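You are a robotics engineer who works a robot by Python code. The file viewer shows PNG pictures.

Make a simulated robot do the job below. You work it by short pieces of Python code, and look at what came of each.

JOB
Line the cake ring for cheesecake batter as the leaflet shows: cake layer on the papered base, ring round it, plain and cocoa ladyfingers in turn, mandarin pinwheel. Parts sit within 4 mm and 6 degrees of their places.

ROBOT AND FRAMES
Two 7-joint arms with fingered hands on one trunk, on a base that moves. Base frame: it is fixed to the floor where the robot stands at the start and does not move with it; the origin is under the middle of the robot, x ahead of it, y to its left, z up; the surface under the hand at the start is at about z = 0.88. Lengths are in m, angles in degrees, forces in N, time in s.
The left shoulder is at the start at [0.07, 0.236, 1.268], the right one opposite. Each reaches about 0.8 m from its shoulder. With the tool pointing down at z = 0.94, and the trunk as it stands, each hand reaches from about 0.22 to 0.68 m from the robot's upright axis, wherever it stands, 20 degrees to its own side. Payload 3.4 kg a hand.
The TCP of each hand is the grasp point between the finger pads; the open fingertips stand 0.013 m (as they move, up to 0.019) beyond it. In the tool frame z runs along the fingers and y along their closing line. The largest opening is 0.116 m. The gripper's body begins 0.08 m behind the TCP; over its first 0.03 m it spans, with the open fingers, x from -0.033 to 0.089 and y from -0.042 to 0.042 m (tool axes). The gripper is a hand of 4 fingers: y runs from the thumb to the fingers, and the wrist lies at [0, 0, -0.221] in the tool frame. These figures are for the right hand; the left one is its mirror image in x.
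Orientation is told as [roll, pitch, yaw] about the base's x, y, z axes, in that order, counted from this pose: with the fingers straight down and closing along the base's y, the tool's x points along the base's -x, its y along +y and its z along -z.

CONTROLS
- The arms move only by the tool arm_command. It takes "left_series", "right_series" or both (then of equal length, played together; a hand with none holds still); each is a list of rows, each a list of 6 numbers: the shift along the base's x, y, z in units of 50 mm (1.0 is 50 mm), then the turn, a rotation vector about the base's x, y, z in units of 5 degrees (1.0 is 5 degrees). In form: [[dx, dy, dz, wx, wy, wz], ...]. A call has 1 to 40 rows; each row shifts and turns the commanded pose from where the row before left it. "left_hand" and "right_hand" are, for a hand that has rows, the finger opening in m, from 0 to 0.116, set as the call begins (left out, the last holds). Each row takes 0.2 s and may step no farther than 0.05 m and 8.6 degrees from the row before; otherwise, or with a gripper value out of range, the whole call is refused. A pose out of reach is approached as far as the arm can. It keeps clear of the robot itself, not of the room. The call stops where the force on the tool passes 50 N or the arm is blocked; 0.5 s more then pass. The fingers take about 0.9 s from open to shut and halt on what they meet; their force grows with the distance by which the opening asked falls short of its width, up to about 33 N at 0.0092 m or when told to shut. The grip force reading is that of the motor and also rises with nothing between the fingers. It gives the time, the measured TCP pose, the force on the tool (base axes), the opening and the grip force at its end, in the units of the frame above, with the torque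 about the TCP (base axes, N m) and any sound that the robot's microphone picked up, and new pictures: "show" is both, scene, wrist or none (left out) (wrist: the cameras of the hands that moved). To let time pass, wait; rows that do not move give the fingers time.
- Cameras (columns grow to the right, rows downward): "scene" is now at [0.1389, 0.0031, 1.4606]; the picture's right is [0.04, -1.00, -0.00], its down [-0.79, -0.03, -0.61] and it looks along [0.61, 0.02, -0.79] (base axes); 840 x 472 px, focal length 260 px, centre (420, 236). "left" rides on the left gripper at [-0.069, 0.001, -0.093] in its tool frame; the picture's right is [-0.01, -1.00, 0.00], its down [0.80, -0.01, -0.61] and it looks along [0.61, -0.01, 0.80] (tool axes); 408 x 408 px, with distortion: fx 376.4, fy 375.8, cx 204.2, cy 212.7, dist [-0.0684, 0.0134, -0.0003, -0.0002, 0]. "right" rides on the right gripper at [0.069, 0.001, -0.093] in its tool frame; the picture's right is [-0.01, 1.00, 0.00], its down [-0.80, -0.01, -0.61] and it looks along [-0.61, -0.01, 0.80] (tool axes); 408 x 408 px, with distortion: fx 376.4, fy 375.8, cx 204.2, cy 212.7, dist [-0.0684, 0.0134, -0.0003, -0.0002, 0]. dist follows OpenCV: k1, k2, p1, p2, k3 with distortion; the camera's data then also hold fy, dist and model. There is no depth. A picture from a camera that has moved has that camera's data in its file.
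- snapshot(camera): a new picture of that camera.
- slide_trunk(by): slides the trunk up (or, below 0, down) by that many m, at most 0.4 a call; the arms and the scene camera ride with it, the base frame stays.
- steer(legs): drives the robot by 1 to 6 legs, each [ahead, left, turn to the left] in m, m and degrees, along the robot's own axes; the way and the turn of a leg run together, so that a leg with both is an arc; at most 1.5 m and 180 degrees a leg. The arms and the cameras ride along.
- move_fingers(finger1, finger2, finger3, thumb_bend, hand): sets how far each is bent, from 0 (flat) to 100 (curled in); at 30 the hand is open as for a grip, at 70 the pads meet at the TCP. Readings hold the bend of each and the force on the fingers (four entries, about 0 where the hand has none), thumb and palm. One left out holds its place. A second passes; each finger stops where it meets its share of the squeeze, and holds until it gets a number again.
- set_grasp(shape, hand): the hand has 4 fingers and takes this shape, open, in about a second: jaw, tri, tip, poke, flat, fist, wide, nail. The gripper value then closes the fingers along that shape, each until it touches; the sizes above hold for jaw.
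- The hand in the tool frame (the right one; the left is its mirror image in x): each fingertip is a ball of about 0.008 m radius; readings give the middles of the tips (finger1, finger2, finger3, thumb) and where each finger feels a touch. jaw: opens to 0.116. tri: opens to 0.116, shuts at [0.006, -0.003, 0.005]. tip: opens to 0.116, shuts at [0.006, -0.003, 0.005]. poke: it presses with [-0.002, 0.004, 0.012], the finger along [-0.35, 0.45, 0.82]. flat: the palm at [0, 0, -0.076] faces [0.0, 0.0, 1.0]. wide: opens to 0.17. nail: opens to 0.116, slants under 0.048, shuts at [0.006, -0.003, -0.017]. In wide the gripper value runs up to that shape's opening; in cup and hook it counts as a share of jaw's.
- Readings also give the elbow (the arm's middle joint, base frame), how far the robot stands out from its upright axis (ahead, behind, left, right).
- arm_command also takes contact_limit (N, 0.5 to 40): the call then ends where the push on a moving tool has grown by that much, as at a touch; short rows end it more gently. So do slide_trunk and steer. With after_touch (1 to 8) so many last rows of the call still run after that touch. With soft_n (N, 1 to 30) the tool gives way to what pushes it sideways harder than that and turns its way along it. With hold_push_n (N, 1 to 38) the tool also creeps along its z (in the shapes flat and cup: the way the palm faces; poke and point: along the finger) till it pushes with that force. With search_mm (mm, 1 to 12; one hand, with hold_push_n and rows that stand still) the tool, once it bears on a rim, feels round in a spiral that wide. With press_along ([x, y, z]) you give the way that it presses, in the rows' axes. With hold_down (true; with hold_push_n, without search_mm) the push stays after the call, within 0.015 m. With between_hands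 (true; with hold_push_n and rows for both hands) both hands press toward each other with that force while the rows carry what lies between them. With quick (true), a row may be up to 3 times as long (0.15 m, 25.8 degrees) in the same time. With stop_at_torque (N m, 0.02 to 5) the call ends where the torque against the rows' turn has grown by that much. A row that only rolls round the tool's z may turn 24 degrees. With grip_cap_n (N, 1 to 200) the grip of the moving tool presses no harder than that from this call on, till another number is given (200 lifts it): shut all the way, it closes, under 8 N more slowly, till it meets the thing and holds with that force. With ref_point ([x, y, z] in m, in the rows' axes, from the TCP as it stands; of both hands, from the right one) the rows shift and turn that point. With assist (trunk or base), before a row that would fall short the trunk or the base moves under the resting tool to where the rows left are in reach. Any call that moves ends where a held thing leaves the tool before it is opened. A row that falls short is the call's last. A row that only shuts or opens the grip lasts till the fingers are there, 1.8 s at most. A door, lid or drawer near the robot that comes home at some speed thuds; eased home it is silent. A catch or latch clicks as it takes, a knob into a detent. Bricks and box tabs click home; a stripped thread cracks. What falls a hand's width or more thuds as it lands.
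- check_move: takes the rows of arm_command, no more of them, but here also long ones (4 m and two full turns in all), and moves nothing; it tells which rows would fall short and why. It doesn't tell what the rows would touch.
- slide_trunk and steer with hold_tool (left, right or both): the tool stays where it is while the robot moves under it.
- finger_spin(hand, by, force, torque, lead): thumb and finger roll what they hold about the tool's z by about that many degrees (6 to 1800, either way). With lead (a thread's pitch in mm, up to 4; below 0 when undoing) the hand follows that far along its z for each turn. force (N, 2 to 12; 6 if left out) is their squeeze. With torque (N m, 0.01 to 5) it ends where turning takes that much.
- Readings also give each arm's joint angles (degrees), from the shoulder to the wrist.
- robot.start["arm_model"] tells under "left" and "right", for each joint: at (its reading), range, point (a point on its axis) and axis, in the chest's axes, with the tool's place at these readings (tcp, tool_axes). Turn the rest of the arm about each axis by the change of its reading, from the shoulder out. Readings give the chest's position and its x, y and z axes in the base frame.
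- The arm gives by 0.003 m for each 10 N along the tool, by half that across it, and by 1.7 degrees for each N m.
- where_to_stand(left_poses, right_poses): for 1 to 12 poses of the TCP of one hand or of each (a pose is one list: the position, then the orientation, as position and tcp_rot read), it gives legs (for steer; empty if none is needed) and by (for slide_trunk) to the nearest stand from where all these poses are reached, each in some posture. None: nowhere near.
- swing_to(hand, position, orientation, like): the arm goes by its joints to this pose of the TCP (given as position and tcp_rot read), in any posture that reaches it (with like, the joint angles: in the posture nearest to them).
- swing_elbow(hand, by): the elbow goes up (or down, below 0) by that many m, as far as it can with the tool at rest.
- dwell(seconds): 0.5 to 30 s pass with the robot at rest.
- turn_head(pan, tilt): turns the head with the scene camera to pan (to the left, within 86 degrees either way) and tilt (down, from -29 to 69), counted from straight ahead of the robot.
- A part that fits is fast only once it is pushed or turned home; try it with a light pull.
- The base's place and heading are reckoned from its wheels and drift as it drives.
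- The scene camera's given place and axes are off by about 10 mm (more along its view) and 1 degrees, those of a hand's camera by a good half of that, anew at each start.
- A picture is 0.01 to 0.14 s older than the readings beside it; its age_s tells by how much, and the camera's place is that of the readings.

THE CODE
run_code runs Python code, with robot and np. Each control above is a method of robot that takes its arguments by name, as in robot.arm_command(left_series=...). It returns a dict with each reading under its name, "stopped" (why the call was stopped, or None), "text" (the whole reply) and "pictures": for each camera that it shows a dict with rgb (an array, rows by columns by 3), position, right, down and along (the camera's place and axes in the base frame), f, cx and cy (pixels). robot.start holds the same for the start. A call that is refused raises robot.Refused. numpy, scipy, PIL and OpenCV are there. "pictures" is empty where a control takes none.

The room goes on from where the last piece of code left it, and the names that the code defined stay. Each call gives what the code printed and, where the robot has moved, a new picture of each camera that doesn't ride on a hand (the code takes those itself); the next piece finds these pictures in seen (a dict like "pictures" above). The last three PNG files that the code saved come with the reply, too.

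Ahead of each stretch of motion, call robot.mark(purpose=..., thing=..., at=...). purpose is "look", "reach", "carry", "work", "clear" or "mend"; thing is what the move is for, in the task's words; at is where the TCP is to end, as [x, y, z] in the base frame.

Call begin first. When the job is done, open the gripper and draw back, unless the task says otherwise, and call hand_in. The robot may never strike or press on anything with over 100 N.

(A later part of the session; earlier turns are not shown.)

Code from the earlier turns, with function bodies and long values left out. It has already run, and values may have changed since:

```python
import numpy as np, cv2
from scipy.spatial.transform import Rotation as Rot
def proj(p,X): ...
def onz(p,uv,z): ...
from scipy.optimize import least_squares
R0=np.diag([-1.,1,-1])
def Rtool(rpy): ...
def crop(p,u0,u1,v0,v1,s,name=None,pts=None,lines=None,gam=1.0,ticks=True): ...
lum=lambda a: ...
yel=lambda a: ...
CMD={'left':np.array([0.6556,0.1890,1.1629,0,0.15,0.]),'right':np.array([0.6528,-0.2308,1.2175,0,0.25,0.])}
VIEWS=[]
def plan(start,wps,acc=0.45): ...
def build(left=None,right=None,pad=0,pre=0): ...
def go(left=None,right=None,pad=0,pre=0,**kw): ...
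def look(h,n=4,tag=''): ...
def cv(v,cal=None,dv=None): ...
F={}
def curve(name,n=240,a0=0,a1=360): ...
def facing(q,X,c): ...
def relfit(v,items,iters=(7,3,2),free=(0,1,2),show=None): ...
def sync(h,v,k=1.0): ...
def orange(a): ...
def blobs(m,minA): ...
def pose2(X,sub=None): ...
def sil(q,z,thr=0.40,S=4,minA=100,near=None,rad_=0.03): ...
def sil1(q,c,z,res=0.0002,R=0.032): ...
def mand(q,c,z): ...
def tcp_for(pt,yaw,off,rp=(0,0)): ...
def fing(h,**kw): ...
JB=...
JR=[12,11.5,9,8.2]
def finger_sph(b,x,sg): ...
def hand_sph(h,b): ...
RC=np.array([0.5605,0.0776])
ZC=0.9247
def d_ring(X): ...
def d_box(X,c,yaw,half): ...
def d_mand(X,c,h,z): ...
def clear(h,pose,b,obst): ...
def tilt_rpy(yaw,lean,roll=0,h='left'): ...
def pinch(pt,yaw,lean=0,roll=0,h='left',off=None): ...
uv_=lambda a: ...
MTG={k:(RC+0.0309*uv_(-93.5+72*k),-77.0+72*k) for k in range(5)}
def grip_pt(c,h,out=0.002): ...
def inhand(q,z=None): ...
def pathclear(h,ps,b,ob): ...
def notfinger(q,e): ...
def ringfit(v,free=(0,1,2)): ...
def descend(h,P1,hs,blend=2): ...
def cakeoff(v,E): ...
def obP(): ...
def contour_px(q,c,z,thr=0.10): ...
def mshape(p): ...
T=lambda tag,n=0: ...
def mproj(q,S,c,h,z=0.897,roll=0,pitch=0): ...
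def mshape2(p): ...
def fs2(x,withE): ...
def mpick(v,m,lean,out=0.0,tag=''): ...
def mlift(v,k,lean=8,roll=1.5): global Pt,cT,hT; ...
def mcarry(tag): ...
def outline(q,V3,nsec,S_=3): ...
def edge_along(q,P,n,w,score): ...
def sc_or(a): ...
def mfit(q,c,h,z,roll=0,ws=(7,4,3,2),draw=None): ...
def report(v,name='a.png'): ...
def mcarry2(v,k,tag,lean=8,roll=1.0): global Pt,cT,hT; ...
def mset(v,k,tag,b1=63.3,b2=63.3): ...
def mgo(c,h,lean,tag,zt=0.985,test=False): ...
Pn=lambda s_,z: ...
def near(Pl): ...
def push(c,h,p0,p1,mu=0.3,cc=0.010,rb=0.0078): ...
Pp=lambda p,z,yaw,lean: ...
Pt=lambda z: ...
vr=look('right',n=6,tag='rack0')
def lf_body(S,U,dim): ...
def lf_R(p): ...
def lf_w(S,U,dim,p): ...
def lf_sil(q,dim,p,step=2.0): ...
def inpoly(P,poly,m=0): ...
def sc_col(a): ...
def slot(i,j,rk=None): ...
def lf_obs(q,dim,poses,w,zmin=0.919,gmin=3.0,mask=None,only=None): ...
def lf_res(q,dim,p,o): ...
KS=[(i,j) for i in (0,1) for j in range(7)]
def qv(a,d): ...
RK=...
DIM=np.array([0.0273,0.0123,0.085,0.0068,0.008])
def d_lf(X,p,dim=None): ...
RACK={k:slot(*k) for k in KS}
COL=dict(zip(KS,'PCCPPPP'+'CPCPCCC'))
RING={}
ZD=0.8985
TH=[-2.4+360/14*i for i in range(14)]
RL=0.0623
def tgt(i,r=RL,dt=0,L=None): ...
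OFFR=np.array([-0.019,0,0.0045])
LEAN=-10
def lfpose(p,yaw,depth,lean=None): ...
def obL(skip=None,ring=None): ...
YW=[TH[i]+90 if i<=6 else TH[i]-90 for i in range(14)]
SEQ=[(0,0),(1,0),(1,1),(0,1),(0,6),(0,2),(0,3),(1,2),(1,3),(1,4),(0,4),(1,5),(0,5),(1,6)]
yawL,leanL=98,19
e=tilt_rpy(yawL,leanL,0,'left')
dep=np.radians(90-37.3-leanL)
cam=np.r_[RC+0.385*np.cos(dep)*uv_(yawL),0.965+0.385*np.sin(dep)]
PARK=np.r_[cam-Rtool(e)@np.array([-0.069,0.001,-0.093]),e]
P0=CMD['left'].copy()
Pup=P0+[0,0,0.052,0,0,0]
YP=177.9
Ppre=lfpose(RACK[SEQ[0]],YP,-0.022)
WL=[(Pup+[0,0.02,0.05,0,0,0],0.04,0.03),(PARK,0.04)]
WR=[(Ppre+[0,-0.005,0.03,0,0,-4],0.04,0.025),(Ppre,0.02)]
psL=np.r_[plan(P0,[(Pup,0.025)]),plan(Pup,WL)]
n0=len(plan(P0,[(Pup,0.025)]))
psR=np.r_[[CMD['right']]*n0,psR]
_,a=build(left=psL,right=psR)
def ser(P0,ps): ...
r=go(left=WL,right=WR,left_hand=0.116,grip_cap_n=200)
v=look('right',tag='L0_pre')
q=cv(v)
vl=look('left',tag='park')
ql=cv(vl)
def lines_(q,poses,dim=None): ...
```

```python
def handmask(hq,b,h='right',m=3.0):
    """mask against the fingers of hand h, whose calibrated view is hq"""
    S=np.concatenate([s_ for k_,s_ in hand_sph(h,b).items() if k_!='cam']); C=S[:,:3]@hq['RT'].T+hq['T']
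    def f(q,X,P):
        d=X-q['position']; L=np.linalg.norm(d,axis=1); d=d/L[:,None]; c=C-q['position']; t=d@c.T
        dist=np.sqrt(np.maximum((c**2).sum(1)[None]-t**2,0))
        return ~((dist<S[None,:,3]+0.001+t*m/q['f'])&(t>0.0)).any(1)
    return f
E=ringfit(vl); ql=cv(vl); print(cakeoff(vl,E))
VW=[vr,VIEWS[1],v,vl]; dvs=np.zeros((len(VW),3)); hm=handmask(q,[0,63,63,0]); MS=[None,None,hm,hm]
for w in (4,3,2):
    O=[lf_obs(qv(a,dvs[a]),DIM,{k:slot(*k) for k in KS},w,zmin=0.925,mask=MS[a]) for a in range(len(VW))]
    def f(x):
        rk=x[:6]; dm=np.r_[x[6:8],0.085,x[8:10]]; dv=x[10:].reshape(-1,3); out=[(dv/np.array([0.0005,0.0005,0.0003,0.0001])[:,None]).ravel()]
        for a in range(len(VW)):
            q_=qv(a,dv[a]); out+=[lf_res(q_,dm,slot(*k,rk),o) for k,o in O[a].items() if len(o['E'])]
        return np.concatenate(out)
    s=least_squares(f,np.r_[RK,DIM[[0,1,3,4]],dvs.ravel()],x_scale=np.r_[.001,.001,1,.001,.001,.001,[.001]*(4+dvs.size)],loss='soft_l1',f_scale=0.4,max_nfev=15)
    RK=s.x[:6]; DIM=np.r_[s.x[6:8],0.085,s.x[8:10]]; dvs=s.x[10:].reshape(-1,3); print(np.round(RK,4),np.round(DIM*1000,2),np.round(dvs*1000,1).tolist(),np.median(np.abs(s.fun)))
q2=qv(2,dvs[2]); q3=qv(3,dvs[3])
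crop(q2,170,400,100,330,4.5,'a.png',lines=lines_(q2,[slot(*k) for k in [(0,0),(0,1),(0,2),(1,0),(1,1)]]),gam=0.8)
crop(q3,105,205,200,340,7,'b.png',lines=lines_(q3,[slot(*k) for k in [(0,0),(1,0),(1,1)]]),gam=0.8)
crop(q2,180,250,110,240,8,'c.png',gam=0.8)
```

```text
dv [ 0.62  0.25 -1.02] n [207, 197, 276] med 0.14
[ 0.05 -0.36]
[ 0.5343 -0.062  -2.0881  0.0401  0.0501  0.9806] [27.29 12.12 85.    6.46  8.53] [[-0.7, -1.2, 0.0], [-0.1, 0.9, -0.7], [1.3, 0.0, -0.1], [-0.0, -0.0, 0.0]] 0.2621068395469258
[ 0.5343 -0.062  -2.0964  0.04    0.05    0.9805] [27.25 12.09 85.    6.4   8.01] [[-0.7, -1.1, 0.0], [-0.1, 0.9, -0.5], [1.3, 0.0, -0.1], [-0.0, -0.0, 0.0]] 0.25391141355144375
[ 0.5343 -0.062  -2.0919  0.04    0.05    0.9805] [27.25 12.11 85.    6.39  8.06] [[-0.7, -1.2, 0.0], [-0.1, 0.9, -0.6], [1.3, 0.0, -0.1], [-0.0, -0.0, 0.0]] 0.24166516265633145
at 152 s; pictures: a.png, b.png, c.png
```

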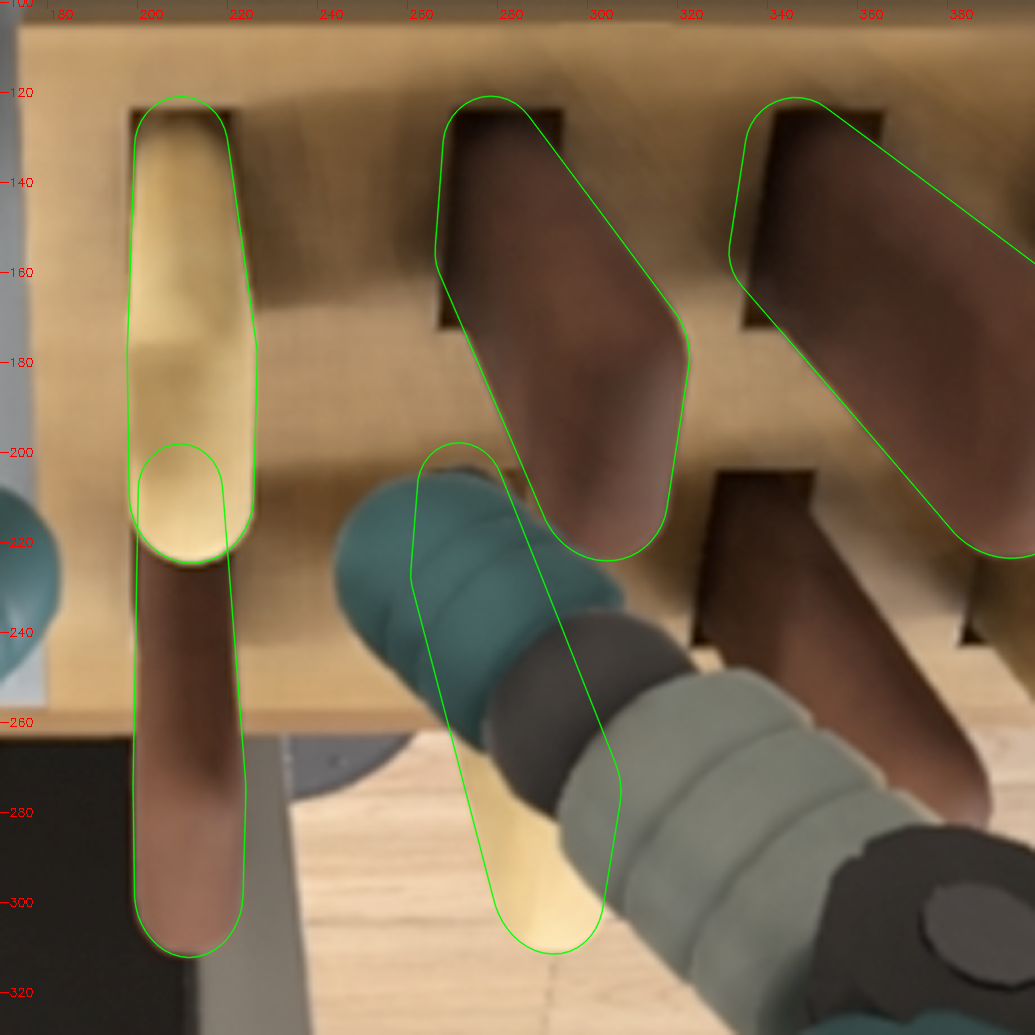

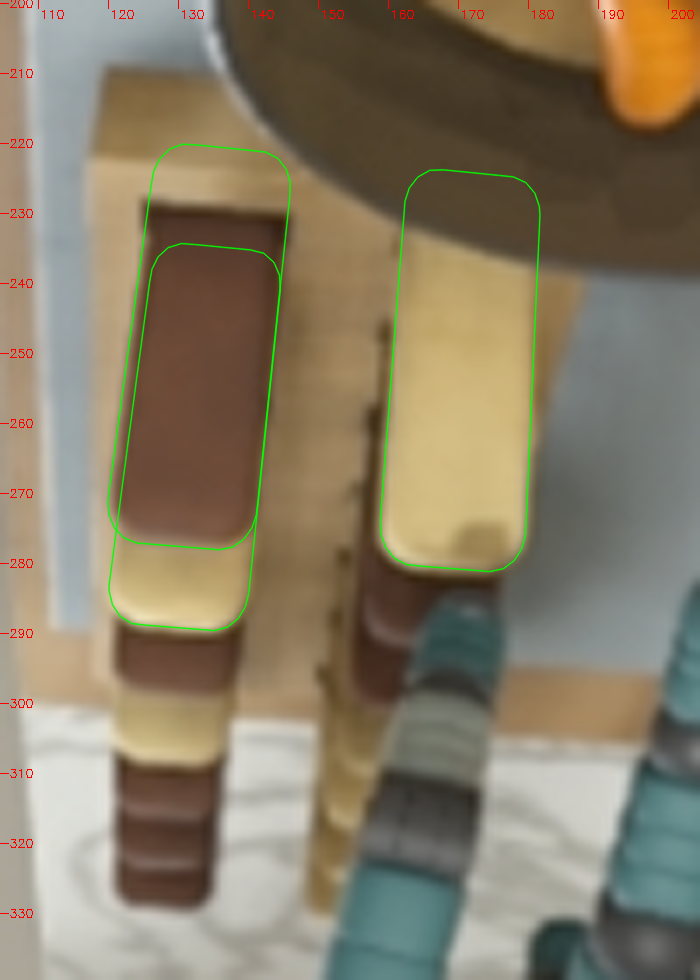

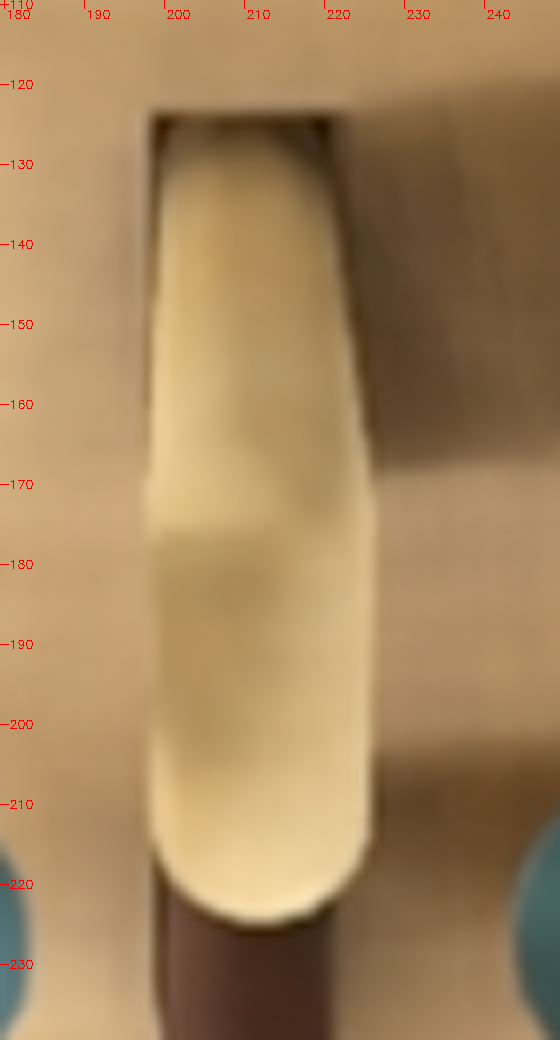

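```python
DIM=np.array([0.0272,0.0121,0.085,0.0063,0.0078]); RACK={k:slot(*k) for k in KS}
v['dv']=np.r_[dvs[2],0,0,0]; sync('right',v,1.0)
k=SEQ[0]; DEPTH=0.011
p=RACK[k].copy(); p[:2]+=0.0013*uv_(RK[2]+90)
P1=lfpose(p,YP,DEPTH); print(clear('right',P1,[0,63,63,0],obL()))
top=CMD['right'][2]-P1[2]
r=go(right=descend('right',P1,[top*0.8,top*0.48,top*0.17,0],2),grip_cap_n=6)
v=look('right',tag='L0_at'); crop(v,120,300,130,330,5,'a.png')
r=fing('right',finger2=80,finger3=80)
v=look('right',tag='L0_grip'); q=cv(v); crop(v,120,300,130,330,5,'b.png'); print(r['text'])
vl=look('left',tag='L0_grip'); crop(vl,105,225,200,340,7,'c.png',gam=0.8)
```

```text
sync right [ 1.3 -0.5  0.4] [0.13 0.11 0.16]
[(1.1, 'f2', '(0, 1)'), (2.6, 'f2', '(0, 0)'), (5.2, 'f3', '(0, 0)'), (21.1, 'f1', '(0, 2)')]
rows 4 t 153.3 stopped None
  right [0.5521, -0.0589, 0.977] [0.3, 10.1, 178.1] cmd [0.5523, -0.0614, 0.9772, 0.0, 10.0, 177.9] F [0.2, 0.0, -0.1] gap 0.1694 grip 0.0 q [84.7, 31.5, -97.1, 113.9, -108.4, 82.2, -3.5]
   ["right joints allow a turn about the tool's z of: [200.0, -170.0]"]
t 154.3 None pos [0.552, -0.059, 0.9769] F [0.4, 0.7, -0.4] bend [0.0, 67.0, 67.0, 0.0] ff [0.0, 1.9, 2.0, 0.1, 0.0, 0.1] gap 0.1694 grip 2.4 
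   tips [[0.0189, 0.0916, -0.011], [-0.0191, 0.0137, 0.0033], [-0.0191, -0.013, 0.0028], [0.018, -0.0918, -0.0112]] touch [None, [-0.0189, 0.0062, 0.005], [-0.0193, -0.0057, 0.0031], None]
time_s: 154.3
left_position: [0.5294, 0.3014, 1.1133]
left_tcp_rot: [0.0, 19.4, 97.8]
left_force: [0.5, 0.5, 0.5]
left_mean force: [0.02, 0.06, -0.12]
left_ft_torque: [-0.03, 0.02, 0.01]
left_finger_gap: 0.1161
left_grasp_force: 0.1
left_shape: tip
left_bend: [30.0, 29.0, 30.0, 24.0]
left_finger forces: [0.1, 0.0, 0.0, 0.0, 0.0, 0.0]
left_fingertips: [[-0.0183, 0.0658, 0.0052], [0.0185, 0.0661, 0.0052], [0.0195, -0.0661, 0.0041], [-0.0194, -0.0666, 0.0044]]
left_joint angles: [79.7, 85.6, -68.4, 117.5, -70.9, 87.7, 41.1]
left_elbow: [0.2506, 0.5054, 1.2658]
right_position: [0.552, -0.059, 0.9769]
right_tcp_rot: [0.2, 10.2, 178.1]
right_force: [0.4, 0.7, -0.4]
right_mean force: [0.28, 0.17, 0.16]
right_ft_torque: [0.02, 0.0, -0.03]
right_finger_gap: 0.1694
right_grasp_force: 2.4
right_shape: fingers
right_bend: [0.0, 67.0, 67.0, 0.0]
right_finger forces: [0.0, 1.9, 2.0, 0.1, 0.0, 0.1]
right_fingertips: [[0.0189, 0.0916, -0.011], [-0.0191, 0.0137, 0.0033], [-0.0191, -0.013, 0.0028], [0.018, -0.0918, -0.0112]]
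right_touch: [-, [-0.0189, 0.0062, 0.005], [-0.0193, -0.0057, 0.0031], -]
right_joint angles: [84.7, 31.5, -97.1, 113.9, -108.5, 82.1, -3.5]
right_elbow: [0.4458, -0.3555, 1.2375]
trunk travel left (down, up): [-0.772, 0.168]
robot x, y, heading: [0.1322, 0.0011, 0.0]
stands out: [0.495, 0.263, 0.572, 0.414]
chest position: [0.133, 0.0014, 1.2647]
chest axes: [[1.0, -0.001, -0.0024], [0.001, 1.0, -0.001], [0.0024, 0.001, 1.0]]
head pan, tilt: [2.2, 52.2]
at 154 s; pictures: scene, a.png, b.png, c.png
```

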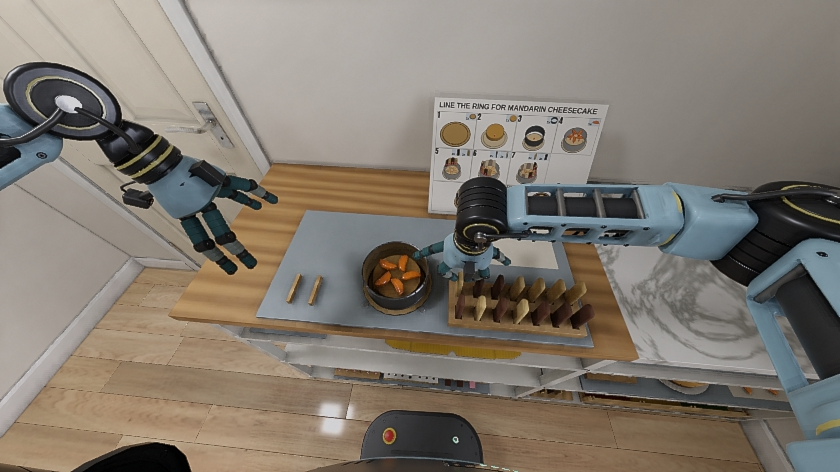

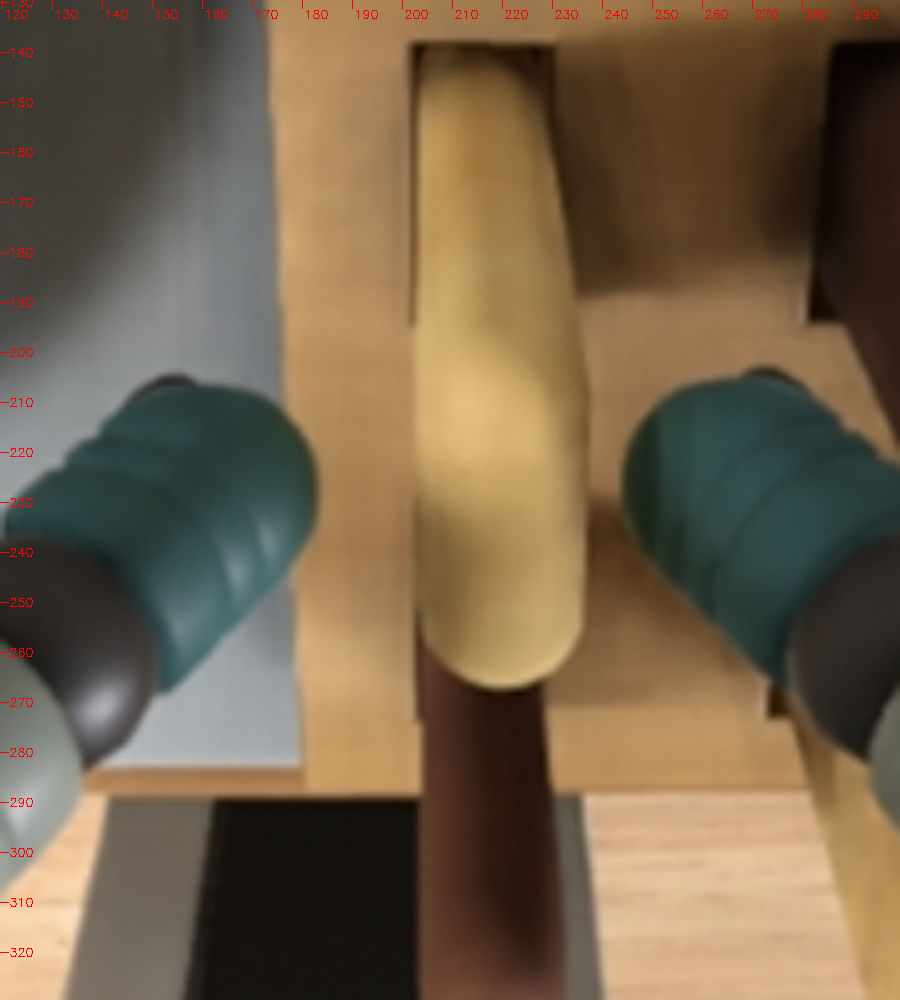

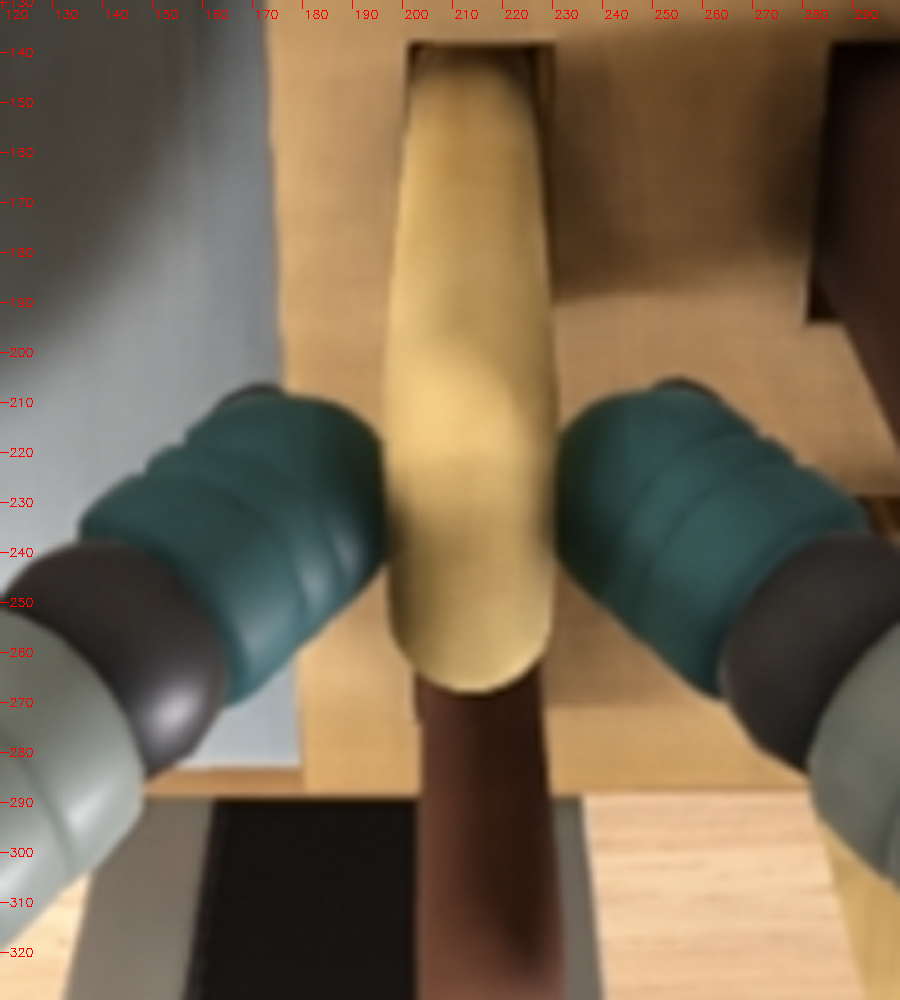

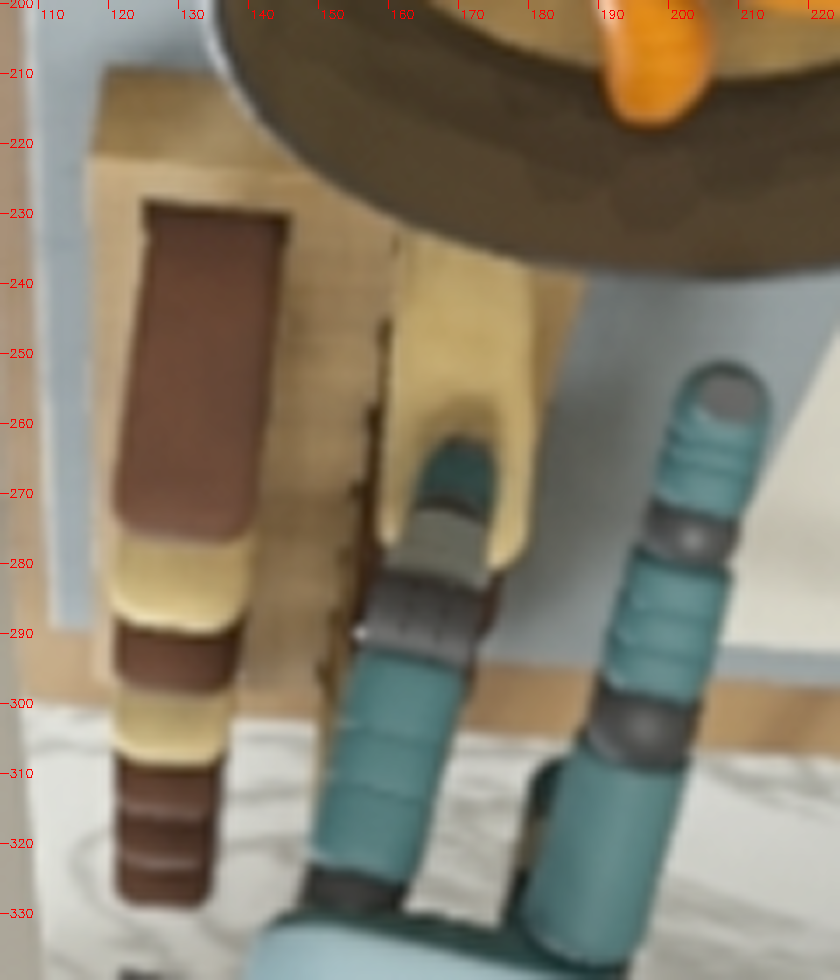

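```python
SIG=np.array([0.002,0.002,0.0006,3,3,3])
def lfit(qs,p0,others={},masks=None,sig=SIG,ws=(4,3,2),zmin=0.0,dim=None,fitL=False,gmin=3.0,wts=None):
    dim=(DIM if dim is None else dim).copy(); p=p0.copy()
    for w in ws:
        O=[lf_obs(q_,dim,{**others,'h':p},w,zmin=zmin,mask=None if masks is None else masks[a],only=['h'],gmin=gmin).get('h') for a,q_ in enumerate(qs)]
        def f(x):
            dm=dim.copy()
            if fitL: dm[2]=x[6]
            return np.concatenate([lf_res(q_,dm,x[:6],o)*(1 if wts is None else wts[a]) for a,(q_,o) in enumerate(zip(qs,O)) if o is not None and len(o['E'])]+[(x[:6]-p0)/sig])
        s=least_squares(f,np.r_[p,dim[2]] if fitL else p,x_scale=np.r_[.001,.001,.001,1,1,1,.001][:7 if fitL else 6],loss='soft_l1',f_scale=0.5,max_nfev=20); p=s.x[:6]
        if fitL: dim[2]=s.x[6]
    return p,dict(n=[0 if o is None else len(o['E']) for o in O],med=round(float(np.median(np.abs(s.fun))),2),L=dim[2],O=O)
def rackfit(v,b,skip=None,ws=(6,3,2)):
    v['dv']=np.zeros(6)
    for w in ws:
        q=cv(v); O=lf_obs(q,DIM,RACK,w,zmin=0.925,mask=handmask(q,b)); O={k:o for k,o in O.items() if k!=skip and len(o['E'])}
        def f(x):
            q_=cv(v,dv=np.r_[x,0,0,0]); return np.concatenate([lf_res(q_,DIM,RACK[k],o) for k,o in O.items()]+[x/np.array([0.001,0.001,0.0004])])
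        s=least_squares(f,v['dv'][:3],x_scale=0.001,loss='soft_l1',f_scale=0.5,max_nfev=15); v['dv'][:3]=s.x
    print('rack dv',np.round(s.x*1000,2),{k:(len(o['E']),round(float(np.median(np.abs(lf_res(cv(v),DIM,RACK[k],o)))),2)) for k,o in O.items()})
def tohand(q,p): return q['RT'].T@(p[:3]-q['T']),q['RT'].T@lf_R(p)
def fromhand(q,H,yaw):
    R=q['RT']@H[1]; z=R[:,2]; ax=np.cross([0,0,1],z); rv=ax/max(np.linalg.norm(ax),1e-9)*np.arccos(np.clip(z[2],-1,1))
    Rz=Rot.from_rotvec(-rv).as_matrix()@R; y=np.degrees(np.arctan2(Rz[1,0],Rz[0,0])); y+=360*np.round((yaw-y)/360)
    return np.r_[q['T']+q['RT']@H[0],y,np.degrees(rv[:2])]
def handfor(p,H):
    Rt=lf_R(p)@H[1].T; e=Rot.from_matrix(Rt@R0).as_euler('xyz',degrees=True); e[2]+=360*np.round((p[3]-e[2])/360)
    return np.r_[p[:3]-Rt@H[0],e]
def cmdq(P): return dict(T=P[:3],RT=Rtool(P[3:]))
def ppath(H,wps,acc=0.45):
    """waypoints for the ladyfinger's own pose; gives hand poses"""
    p0=fromhand(cmdq(CMD['right']),H,CMD['right'][5]); o=[0,1,2,4,5,3]; inv=[0,1,2,5,3,4]
    ps=plan(p0[o],[(np.array(w[0])[o],)+tuple(w[1:]) for w in wps],acc)[:,inv]
    return np.array([handfor(p,H) for p in ps]),ps
def foot(p): return p[:3]-lf_R(p)[:,2]*DIM[2]
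BG=[0,66.5,66.5,0]
rackfit(v,BG,skip=k); q=cv(v)
p0=RACK[k].copy(); p0[3]+=180; p0[1]+=0.002; p0[4]=-1.5
p,inf=lfit([q],p0,masks=[handmask(q,BG)],zmin=0.922); print(np.round(p,4),inf['n'],inf['med'],foot(p))
H=tohand(q,p); print(H[0],Rot.from_matrix(H[1]).as_euler('xyz',degrees=True),handfor(p,H),q['T'])
crop(q,120,300,130,330,5,'a.png',lines=lines_(q,[p]),pts=inf['O'][0]['E'])
```

```text
rack dv [ 1.09 -1.73  0.23] {(0, 1): (69, 0.25), (0, 2): (25, 0.1), (1, 0): (110, 0.18), (1, 1): (39, 0.27), (1, 2): (21, 0.08)}
[ 5.340000e-01 -5.980000e-02  9.805000e-01  1.782465e+02 -1.459200e+00
 -7.989000e-01] [79] 0.1 [ 0.53520029 -0.06199168  0.89552817]
[-0.01696983 -0.00102355 -0.00645756] [-178.77516016    9.27996561  179.72147731] [ 5.51808450e-01 -6.14885066e-02  9.77121133e-01  1.62884577e-01
  1.01239145e+01  1.78008404e+02] [ 0.55180845 -0.06148851  0.97712113]
at 154 s; pictures: a.png
```

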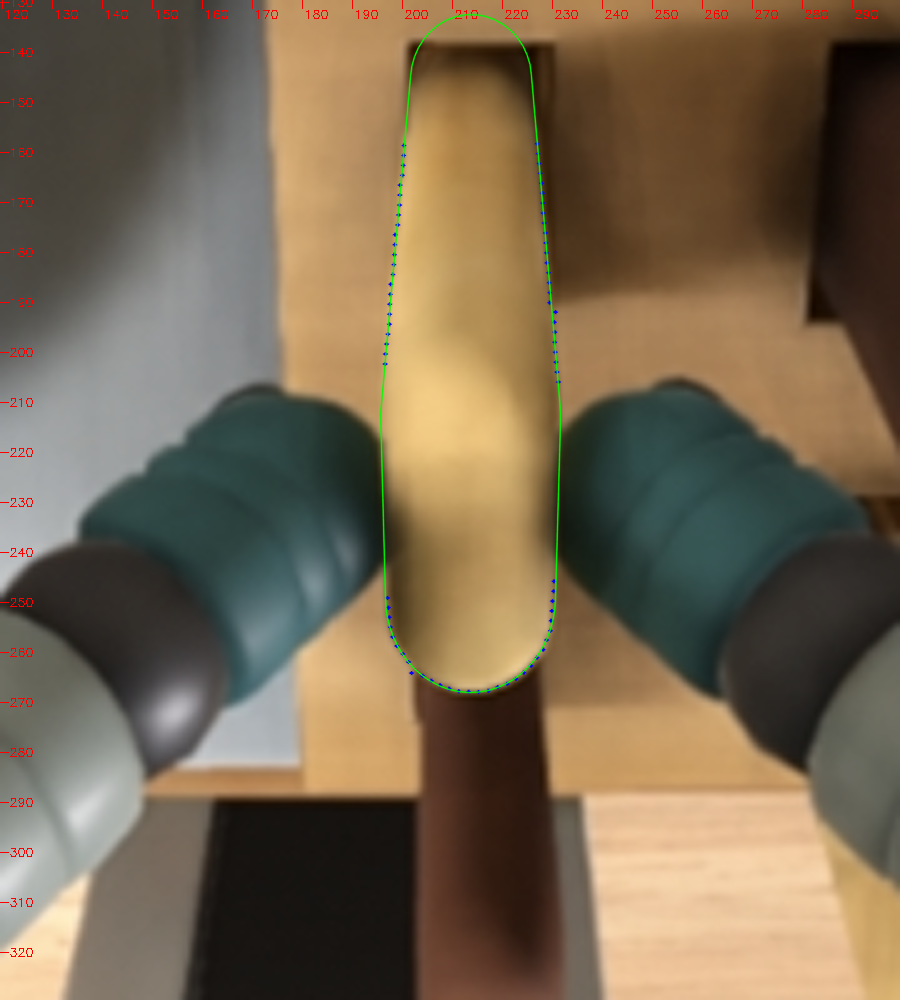

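```python
sync('right',v,1.0)
def tp_(i,zfoot,r=None,dt=0.0):
    p_=tgt(i,RL if r is None else r,dt); p_[2]=zfoot+DIM[2]; p_[3]=YW[i]; return p_
i=0; pg=fromhand(cmdq(CMD['right']),H,178)
pu=pg.copy(); pu[2]=1.068; pu[3]-=6; pu[4:]=0
pa=pg.copy(); pa[2]+=0.022
W=[(pa,0.014,0),(pu,0.035,0.035),(tp_(i,0.982),0.04,0.016),(tp_(i,0.963),0.016)]
ps,pp=ppath(H,W)
for p_ in pp: print(np.round(foot(p_),4),np.round(p_[3:],1),round(float(d_ring(foot(p_)[None]+[0,0,0.0])[0]*1000)))
print(pathclear('right',ps,BG,obL(k)))
_,a=build(right=ps); t=robot.check_move(**a)['text']; print(t[:100]); assert t.startswith('every')
robot.mark(purpose="carry",thing="plain ladyfinger",at=[float(x) for x in handfor(tp_(i,ZD),H)[:3]])
r=go(right=ps); del RACK[k]
print([r.get('right_'+k_) for k_ in['bend','fingertips','finger forces','touch']])
v=look('right',tag='L0_over'); vl=look('left',tag='L0_over'); q=cv(v); E=ringfit(vl); ql=cv(vl)
p=fromhand(q,H,YW[i])
crop(q,0,408,0,408,2.5,'a.png',lines=lines_(q,[p])+[proj(q,curve(k_)) for k_ in['C','R','skirt']])
crop(ql,130,350,130,350,4.5,'b.png',lines=lines_(ql,[p]))
```

```text
sync right [-0.5 -0.1 -0.1] [0.16 0.12 0.11]
[ 0.5352 -0.062   0.9072] [178.2  -1.5  -0.8] 68
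[ 0.5351 -0.0618  0.9219] [177.8  -1.4  -0.7] 68
[ 0.5346 -0.0609  0.9512] [175.2  -0.7  -0.4] 67
[ 0.5392 -0.0525  0.975 ] [ 1.682e+02 -2.000e-01 -1.000e-01] 61
[ 0.547  -0.0402  0.9818] [160.  -0.  -0.] 52
[ 0.5554 -0.0273  0.9828] [151.8   0.    0. ] 41
[ 0.564  -0.0142  0.9827] [143.6   0.    0. ] 33
[ 0.5726 -0.0012  0.9826] [135.4   0.    0. ] 27
[0.5812 0.0119 0.9825] [127.2   0.    0. ] 27
[0.5898 0.025  0.9824] [119.   0.   0.] 28
[0.5984 0.038  0.9823] [110.8   0.    0. ] 30
[0.607  0.0511 0.9822] [102.6   0.    0. ] 31
[0.6156 0.0641 0.9819] [94.4  0.   0. ] 29
[0.6217 0.0735 0.975 ] [88.6  0.   0. ] 21
[0.6227 0.075  0.963 ] [87.6  0.   0. ] 10
(10.8, 'f2', '(0, 1)', 0)
every row is in reach
right fingertips at the last pose, as now bent (base frame): [[0.527, 0.046, 1
rows 15 t 157.9 stopped None
  right [0.6195, 0.0588, 1.0465] [-1.4, 9.1, 87.0] cmd [0.621, 0.0573, 1.0443, -1.2866, 9.2717, 87.1177] F [-0.1, 0.3, 0.0] gap 0.1694 grip 2.2 q [89.5, -6.4, -89.1, 60.8, -95.4, 98.4, 69.7]
   ["right joints allow a turn about the tool's z of: [100.0, -240.0]"]
[[0.0, 67.0, 68.0, 0.0], [[0.0189, 0.0916, -0.011], [-0.0184, 0.0117, 0.0032], [-0.0185, -0.0124, 0.0029], [0.018, -0.0918, -0.0112]], [0.1, 2.1, 2.1, 0.1, 0.0, 0.0], [None, [-0.0192, 0.006, 0.0029], [-0.0193, -0.0063, 0.0028], None]]
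dv [ 0.39 -0.05 -1.15] n [145, 199, 276] med 0.13
at 158 s; pictures: scene, a.png, b.png
```

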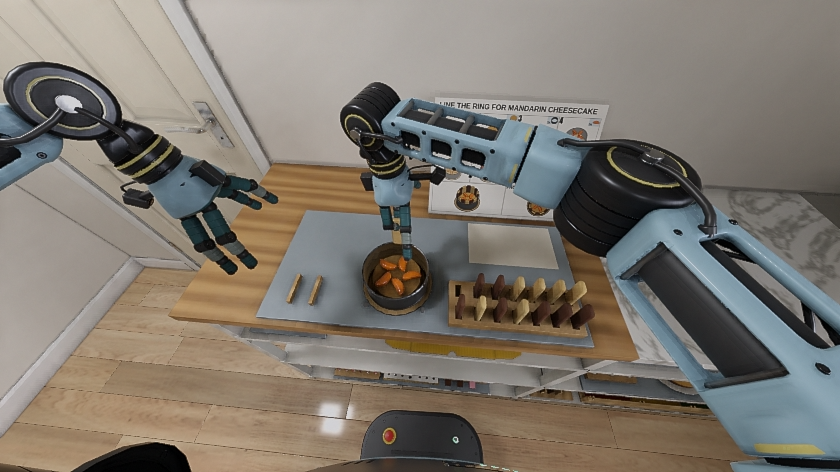

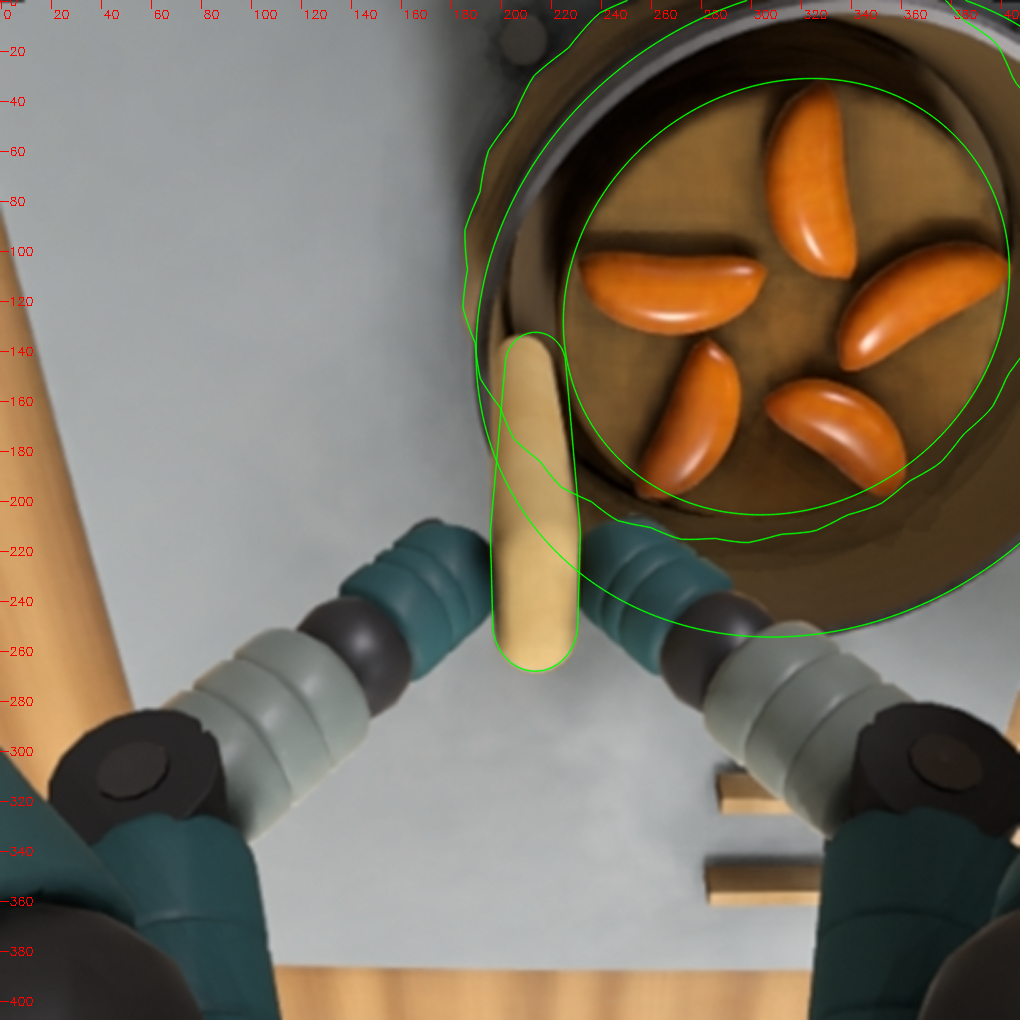

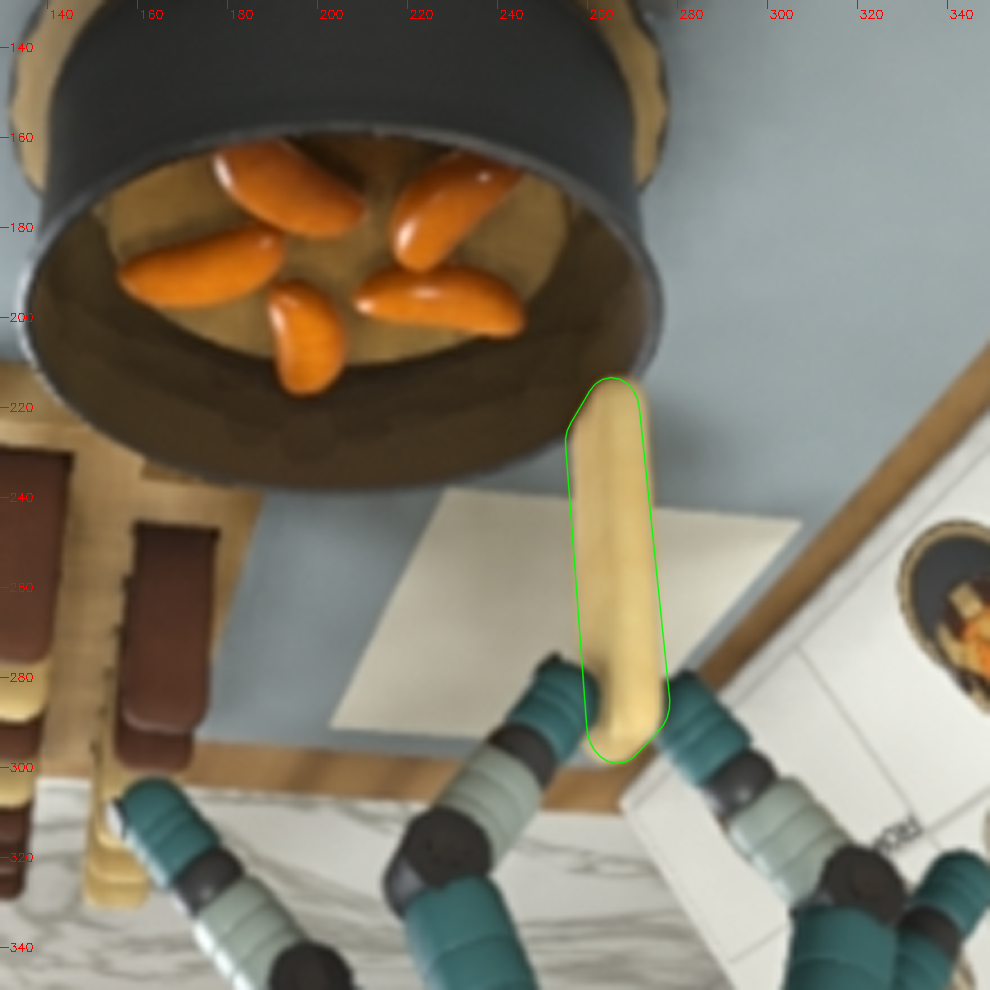

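```python
def occl(v,poses,hq,b):
    hm=handmask(hq,b,m=4.0)
    def f(q,e,z):
        ok=hm(q,onz(q,e,z),e)
        for p in poses:
            s=lf_sil(q,DIM,p)
            if s is not None and np.abs(s['P']).max()<1500 and ok.any(): ok[ok]&=~inpoly(e[ok],s['P'],3.5)
        return ok
    return f
def ringfit2(v,poses,hq,b,iters=(5,3,2),free=(0,1,2),cake=True):
    oc=occl(v,poses,hq,b); zf=lambda n:F[n]['x'][2]
    fa=lambda n,q,e:facing(q,onz(q,e,zf(n)),F[n]['x'])
    it=[('R',lum,1,10,lambda q,e:(fa('R',q,e)<-0.05)&oc(q,e,zf('R'))),('C',yel,-1,4,lambda q,e:(fa('C',q,e)<-0.15)&oc(q,e,zf('C'))),('skirt',yel,-1,8,lambda q,e:(fa('skirt',q,e)>-0.3)&oc(q,e,zf('skirt')))]
    return relfit(v,it,iters=iters,free=free)
E=ringfit2(v,[p],q,BG); q=cv(v); print('cake',cakeoff(v,E))
El=ringfit2(vl,[p],q,BG); ql=cv(vl)
hm=handmask(q,BG)
p2,inf=lfit([q,ql],fromhand(q,H,YW[i]),masks=[hm,hm],fitL=True,ws=(5,3,2)); print(np.round(p2,4),inf['n'],inf['med'],inf['L'])
p3,inf3=lfit([q],fromhand(q,H,YW[i]),masks=[hm],ws=(5,3,2)); print(np.round(p3,4),inf3['n'],inf3['med'],foot(p3))
crop(q,160,408,0,290,3.5,'a.png',lines=lines_(q,[p2]),pts=np.concatenate(E+[inf['O'][0]['E']]),gam=0.7)
crop(ql,220,320,195,315,8,'b.png',lines=lines_(ql,[p2]),pts=inf['O'][1]['E'])
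dr=[]
for j in range(5):
    m=mfit(q,*MTG[j],ZC+0.0068,draw=dr); print(' slot',j,'err mm',np.round((m['c']-MTG[j][0])*1000,1),'deg',round((m['h']-MTG[j][1]+180)%360-180,1),m['n'],m['med'],m['grow'])
crop(q,200,408,10,230,4.5,'c.png',lines=dr,gam=0.7)
```

```text
dv [-0.66 -1.55  0.3 ] n [70, 215, 106] med 0.24
cake [ 0.08 -0.07]
dv [ 0.29  0.19 -0.85] n [226, 199, 276] med 0.17
[ 6.20100e-01  7.56000e-02  1.04970e+00  8.75788e+01  8.26800e-01
 -2.27570e+00] [104, 71] 0.21 0.08613915112379768
[ 6.20100e-01  7.56000e-02  1.04980e+00  8.72951e+01  5.98000e-01
 -2.43300e+00] [104] 0.19 [0.62368704 0.07644829 0.96488607]
 slot 0 err mm [-1.8 -1.7] deg 0.3 131 0.38 0.12
 slot 1 err mm [-1.4 -0.2] deg -0.1 95 0.63 0.91
 slot 2 err mm [ 1.1 -0.4] deg 3.8 105 0.37 1.15
 slot 3 err mm [-1.7 -0.2] deg 1.1 123 0.39 0.63
 slot 4 err mm [-0.7  1.1] deg 3.0 121 0.33 0.01
at 158 s; pictures: a.png, b.png, c.png
```

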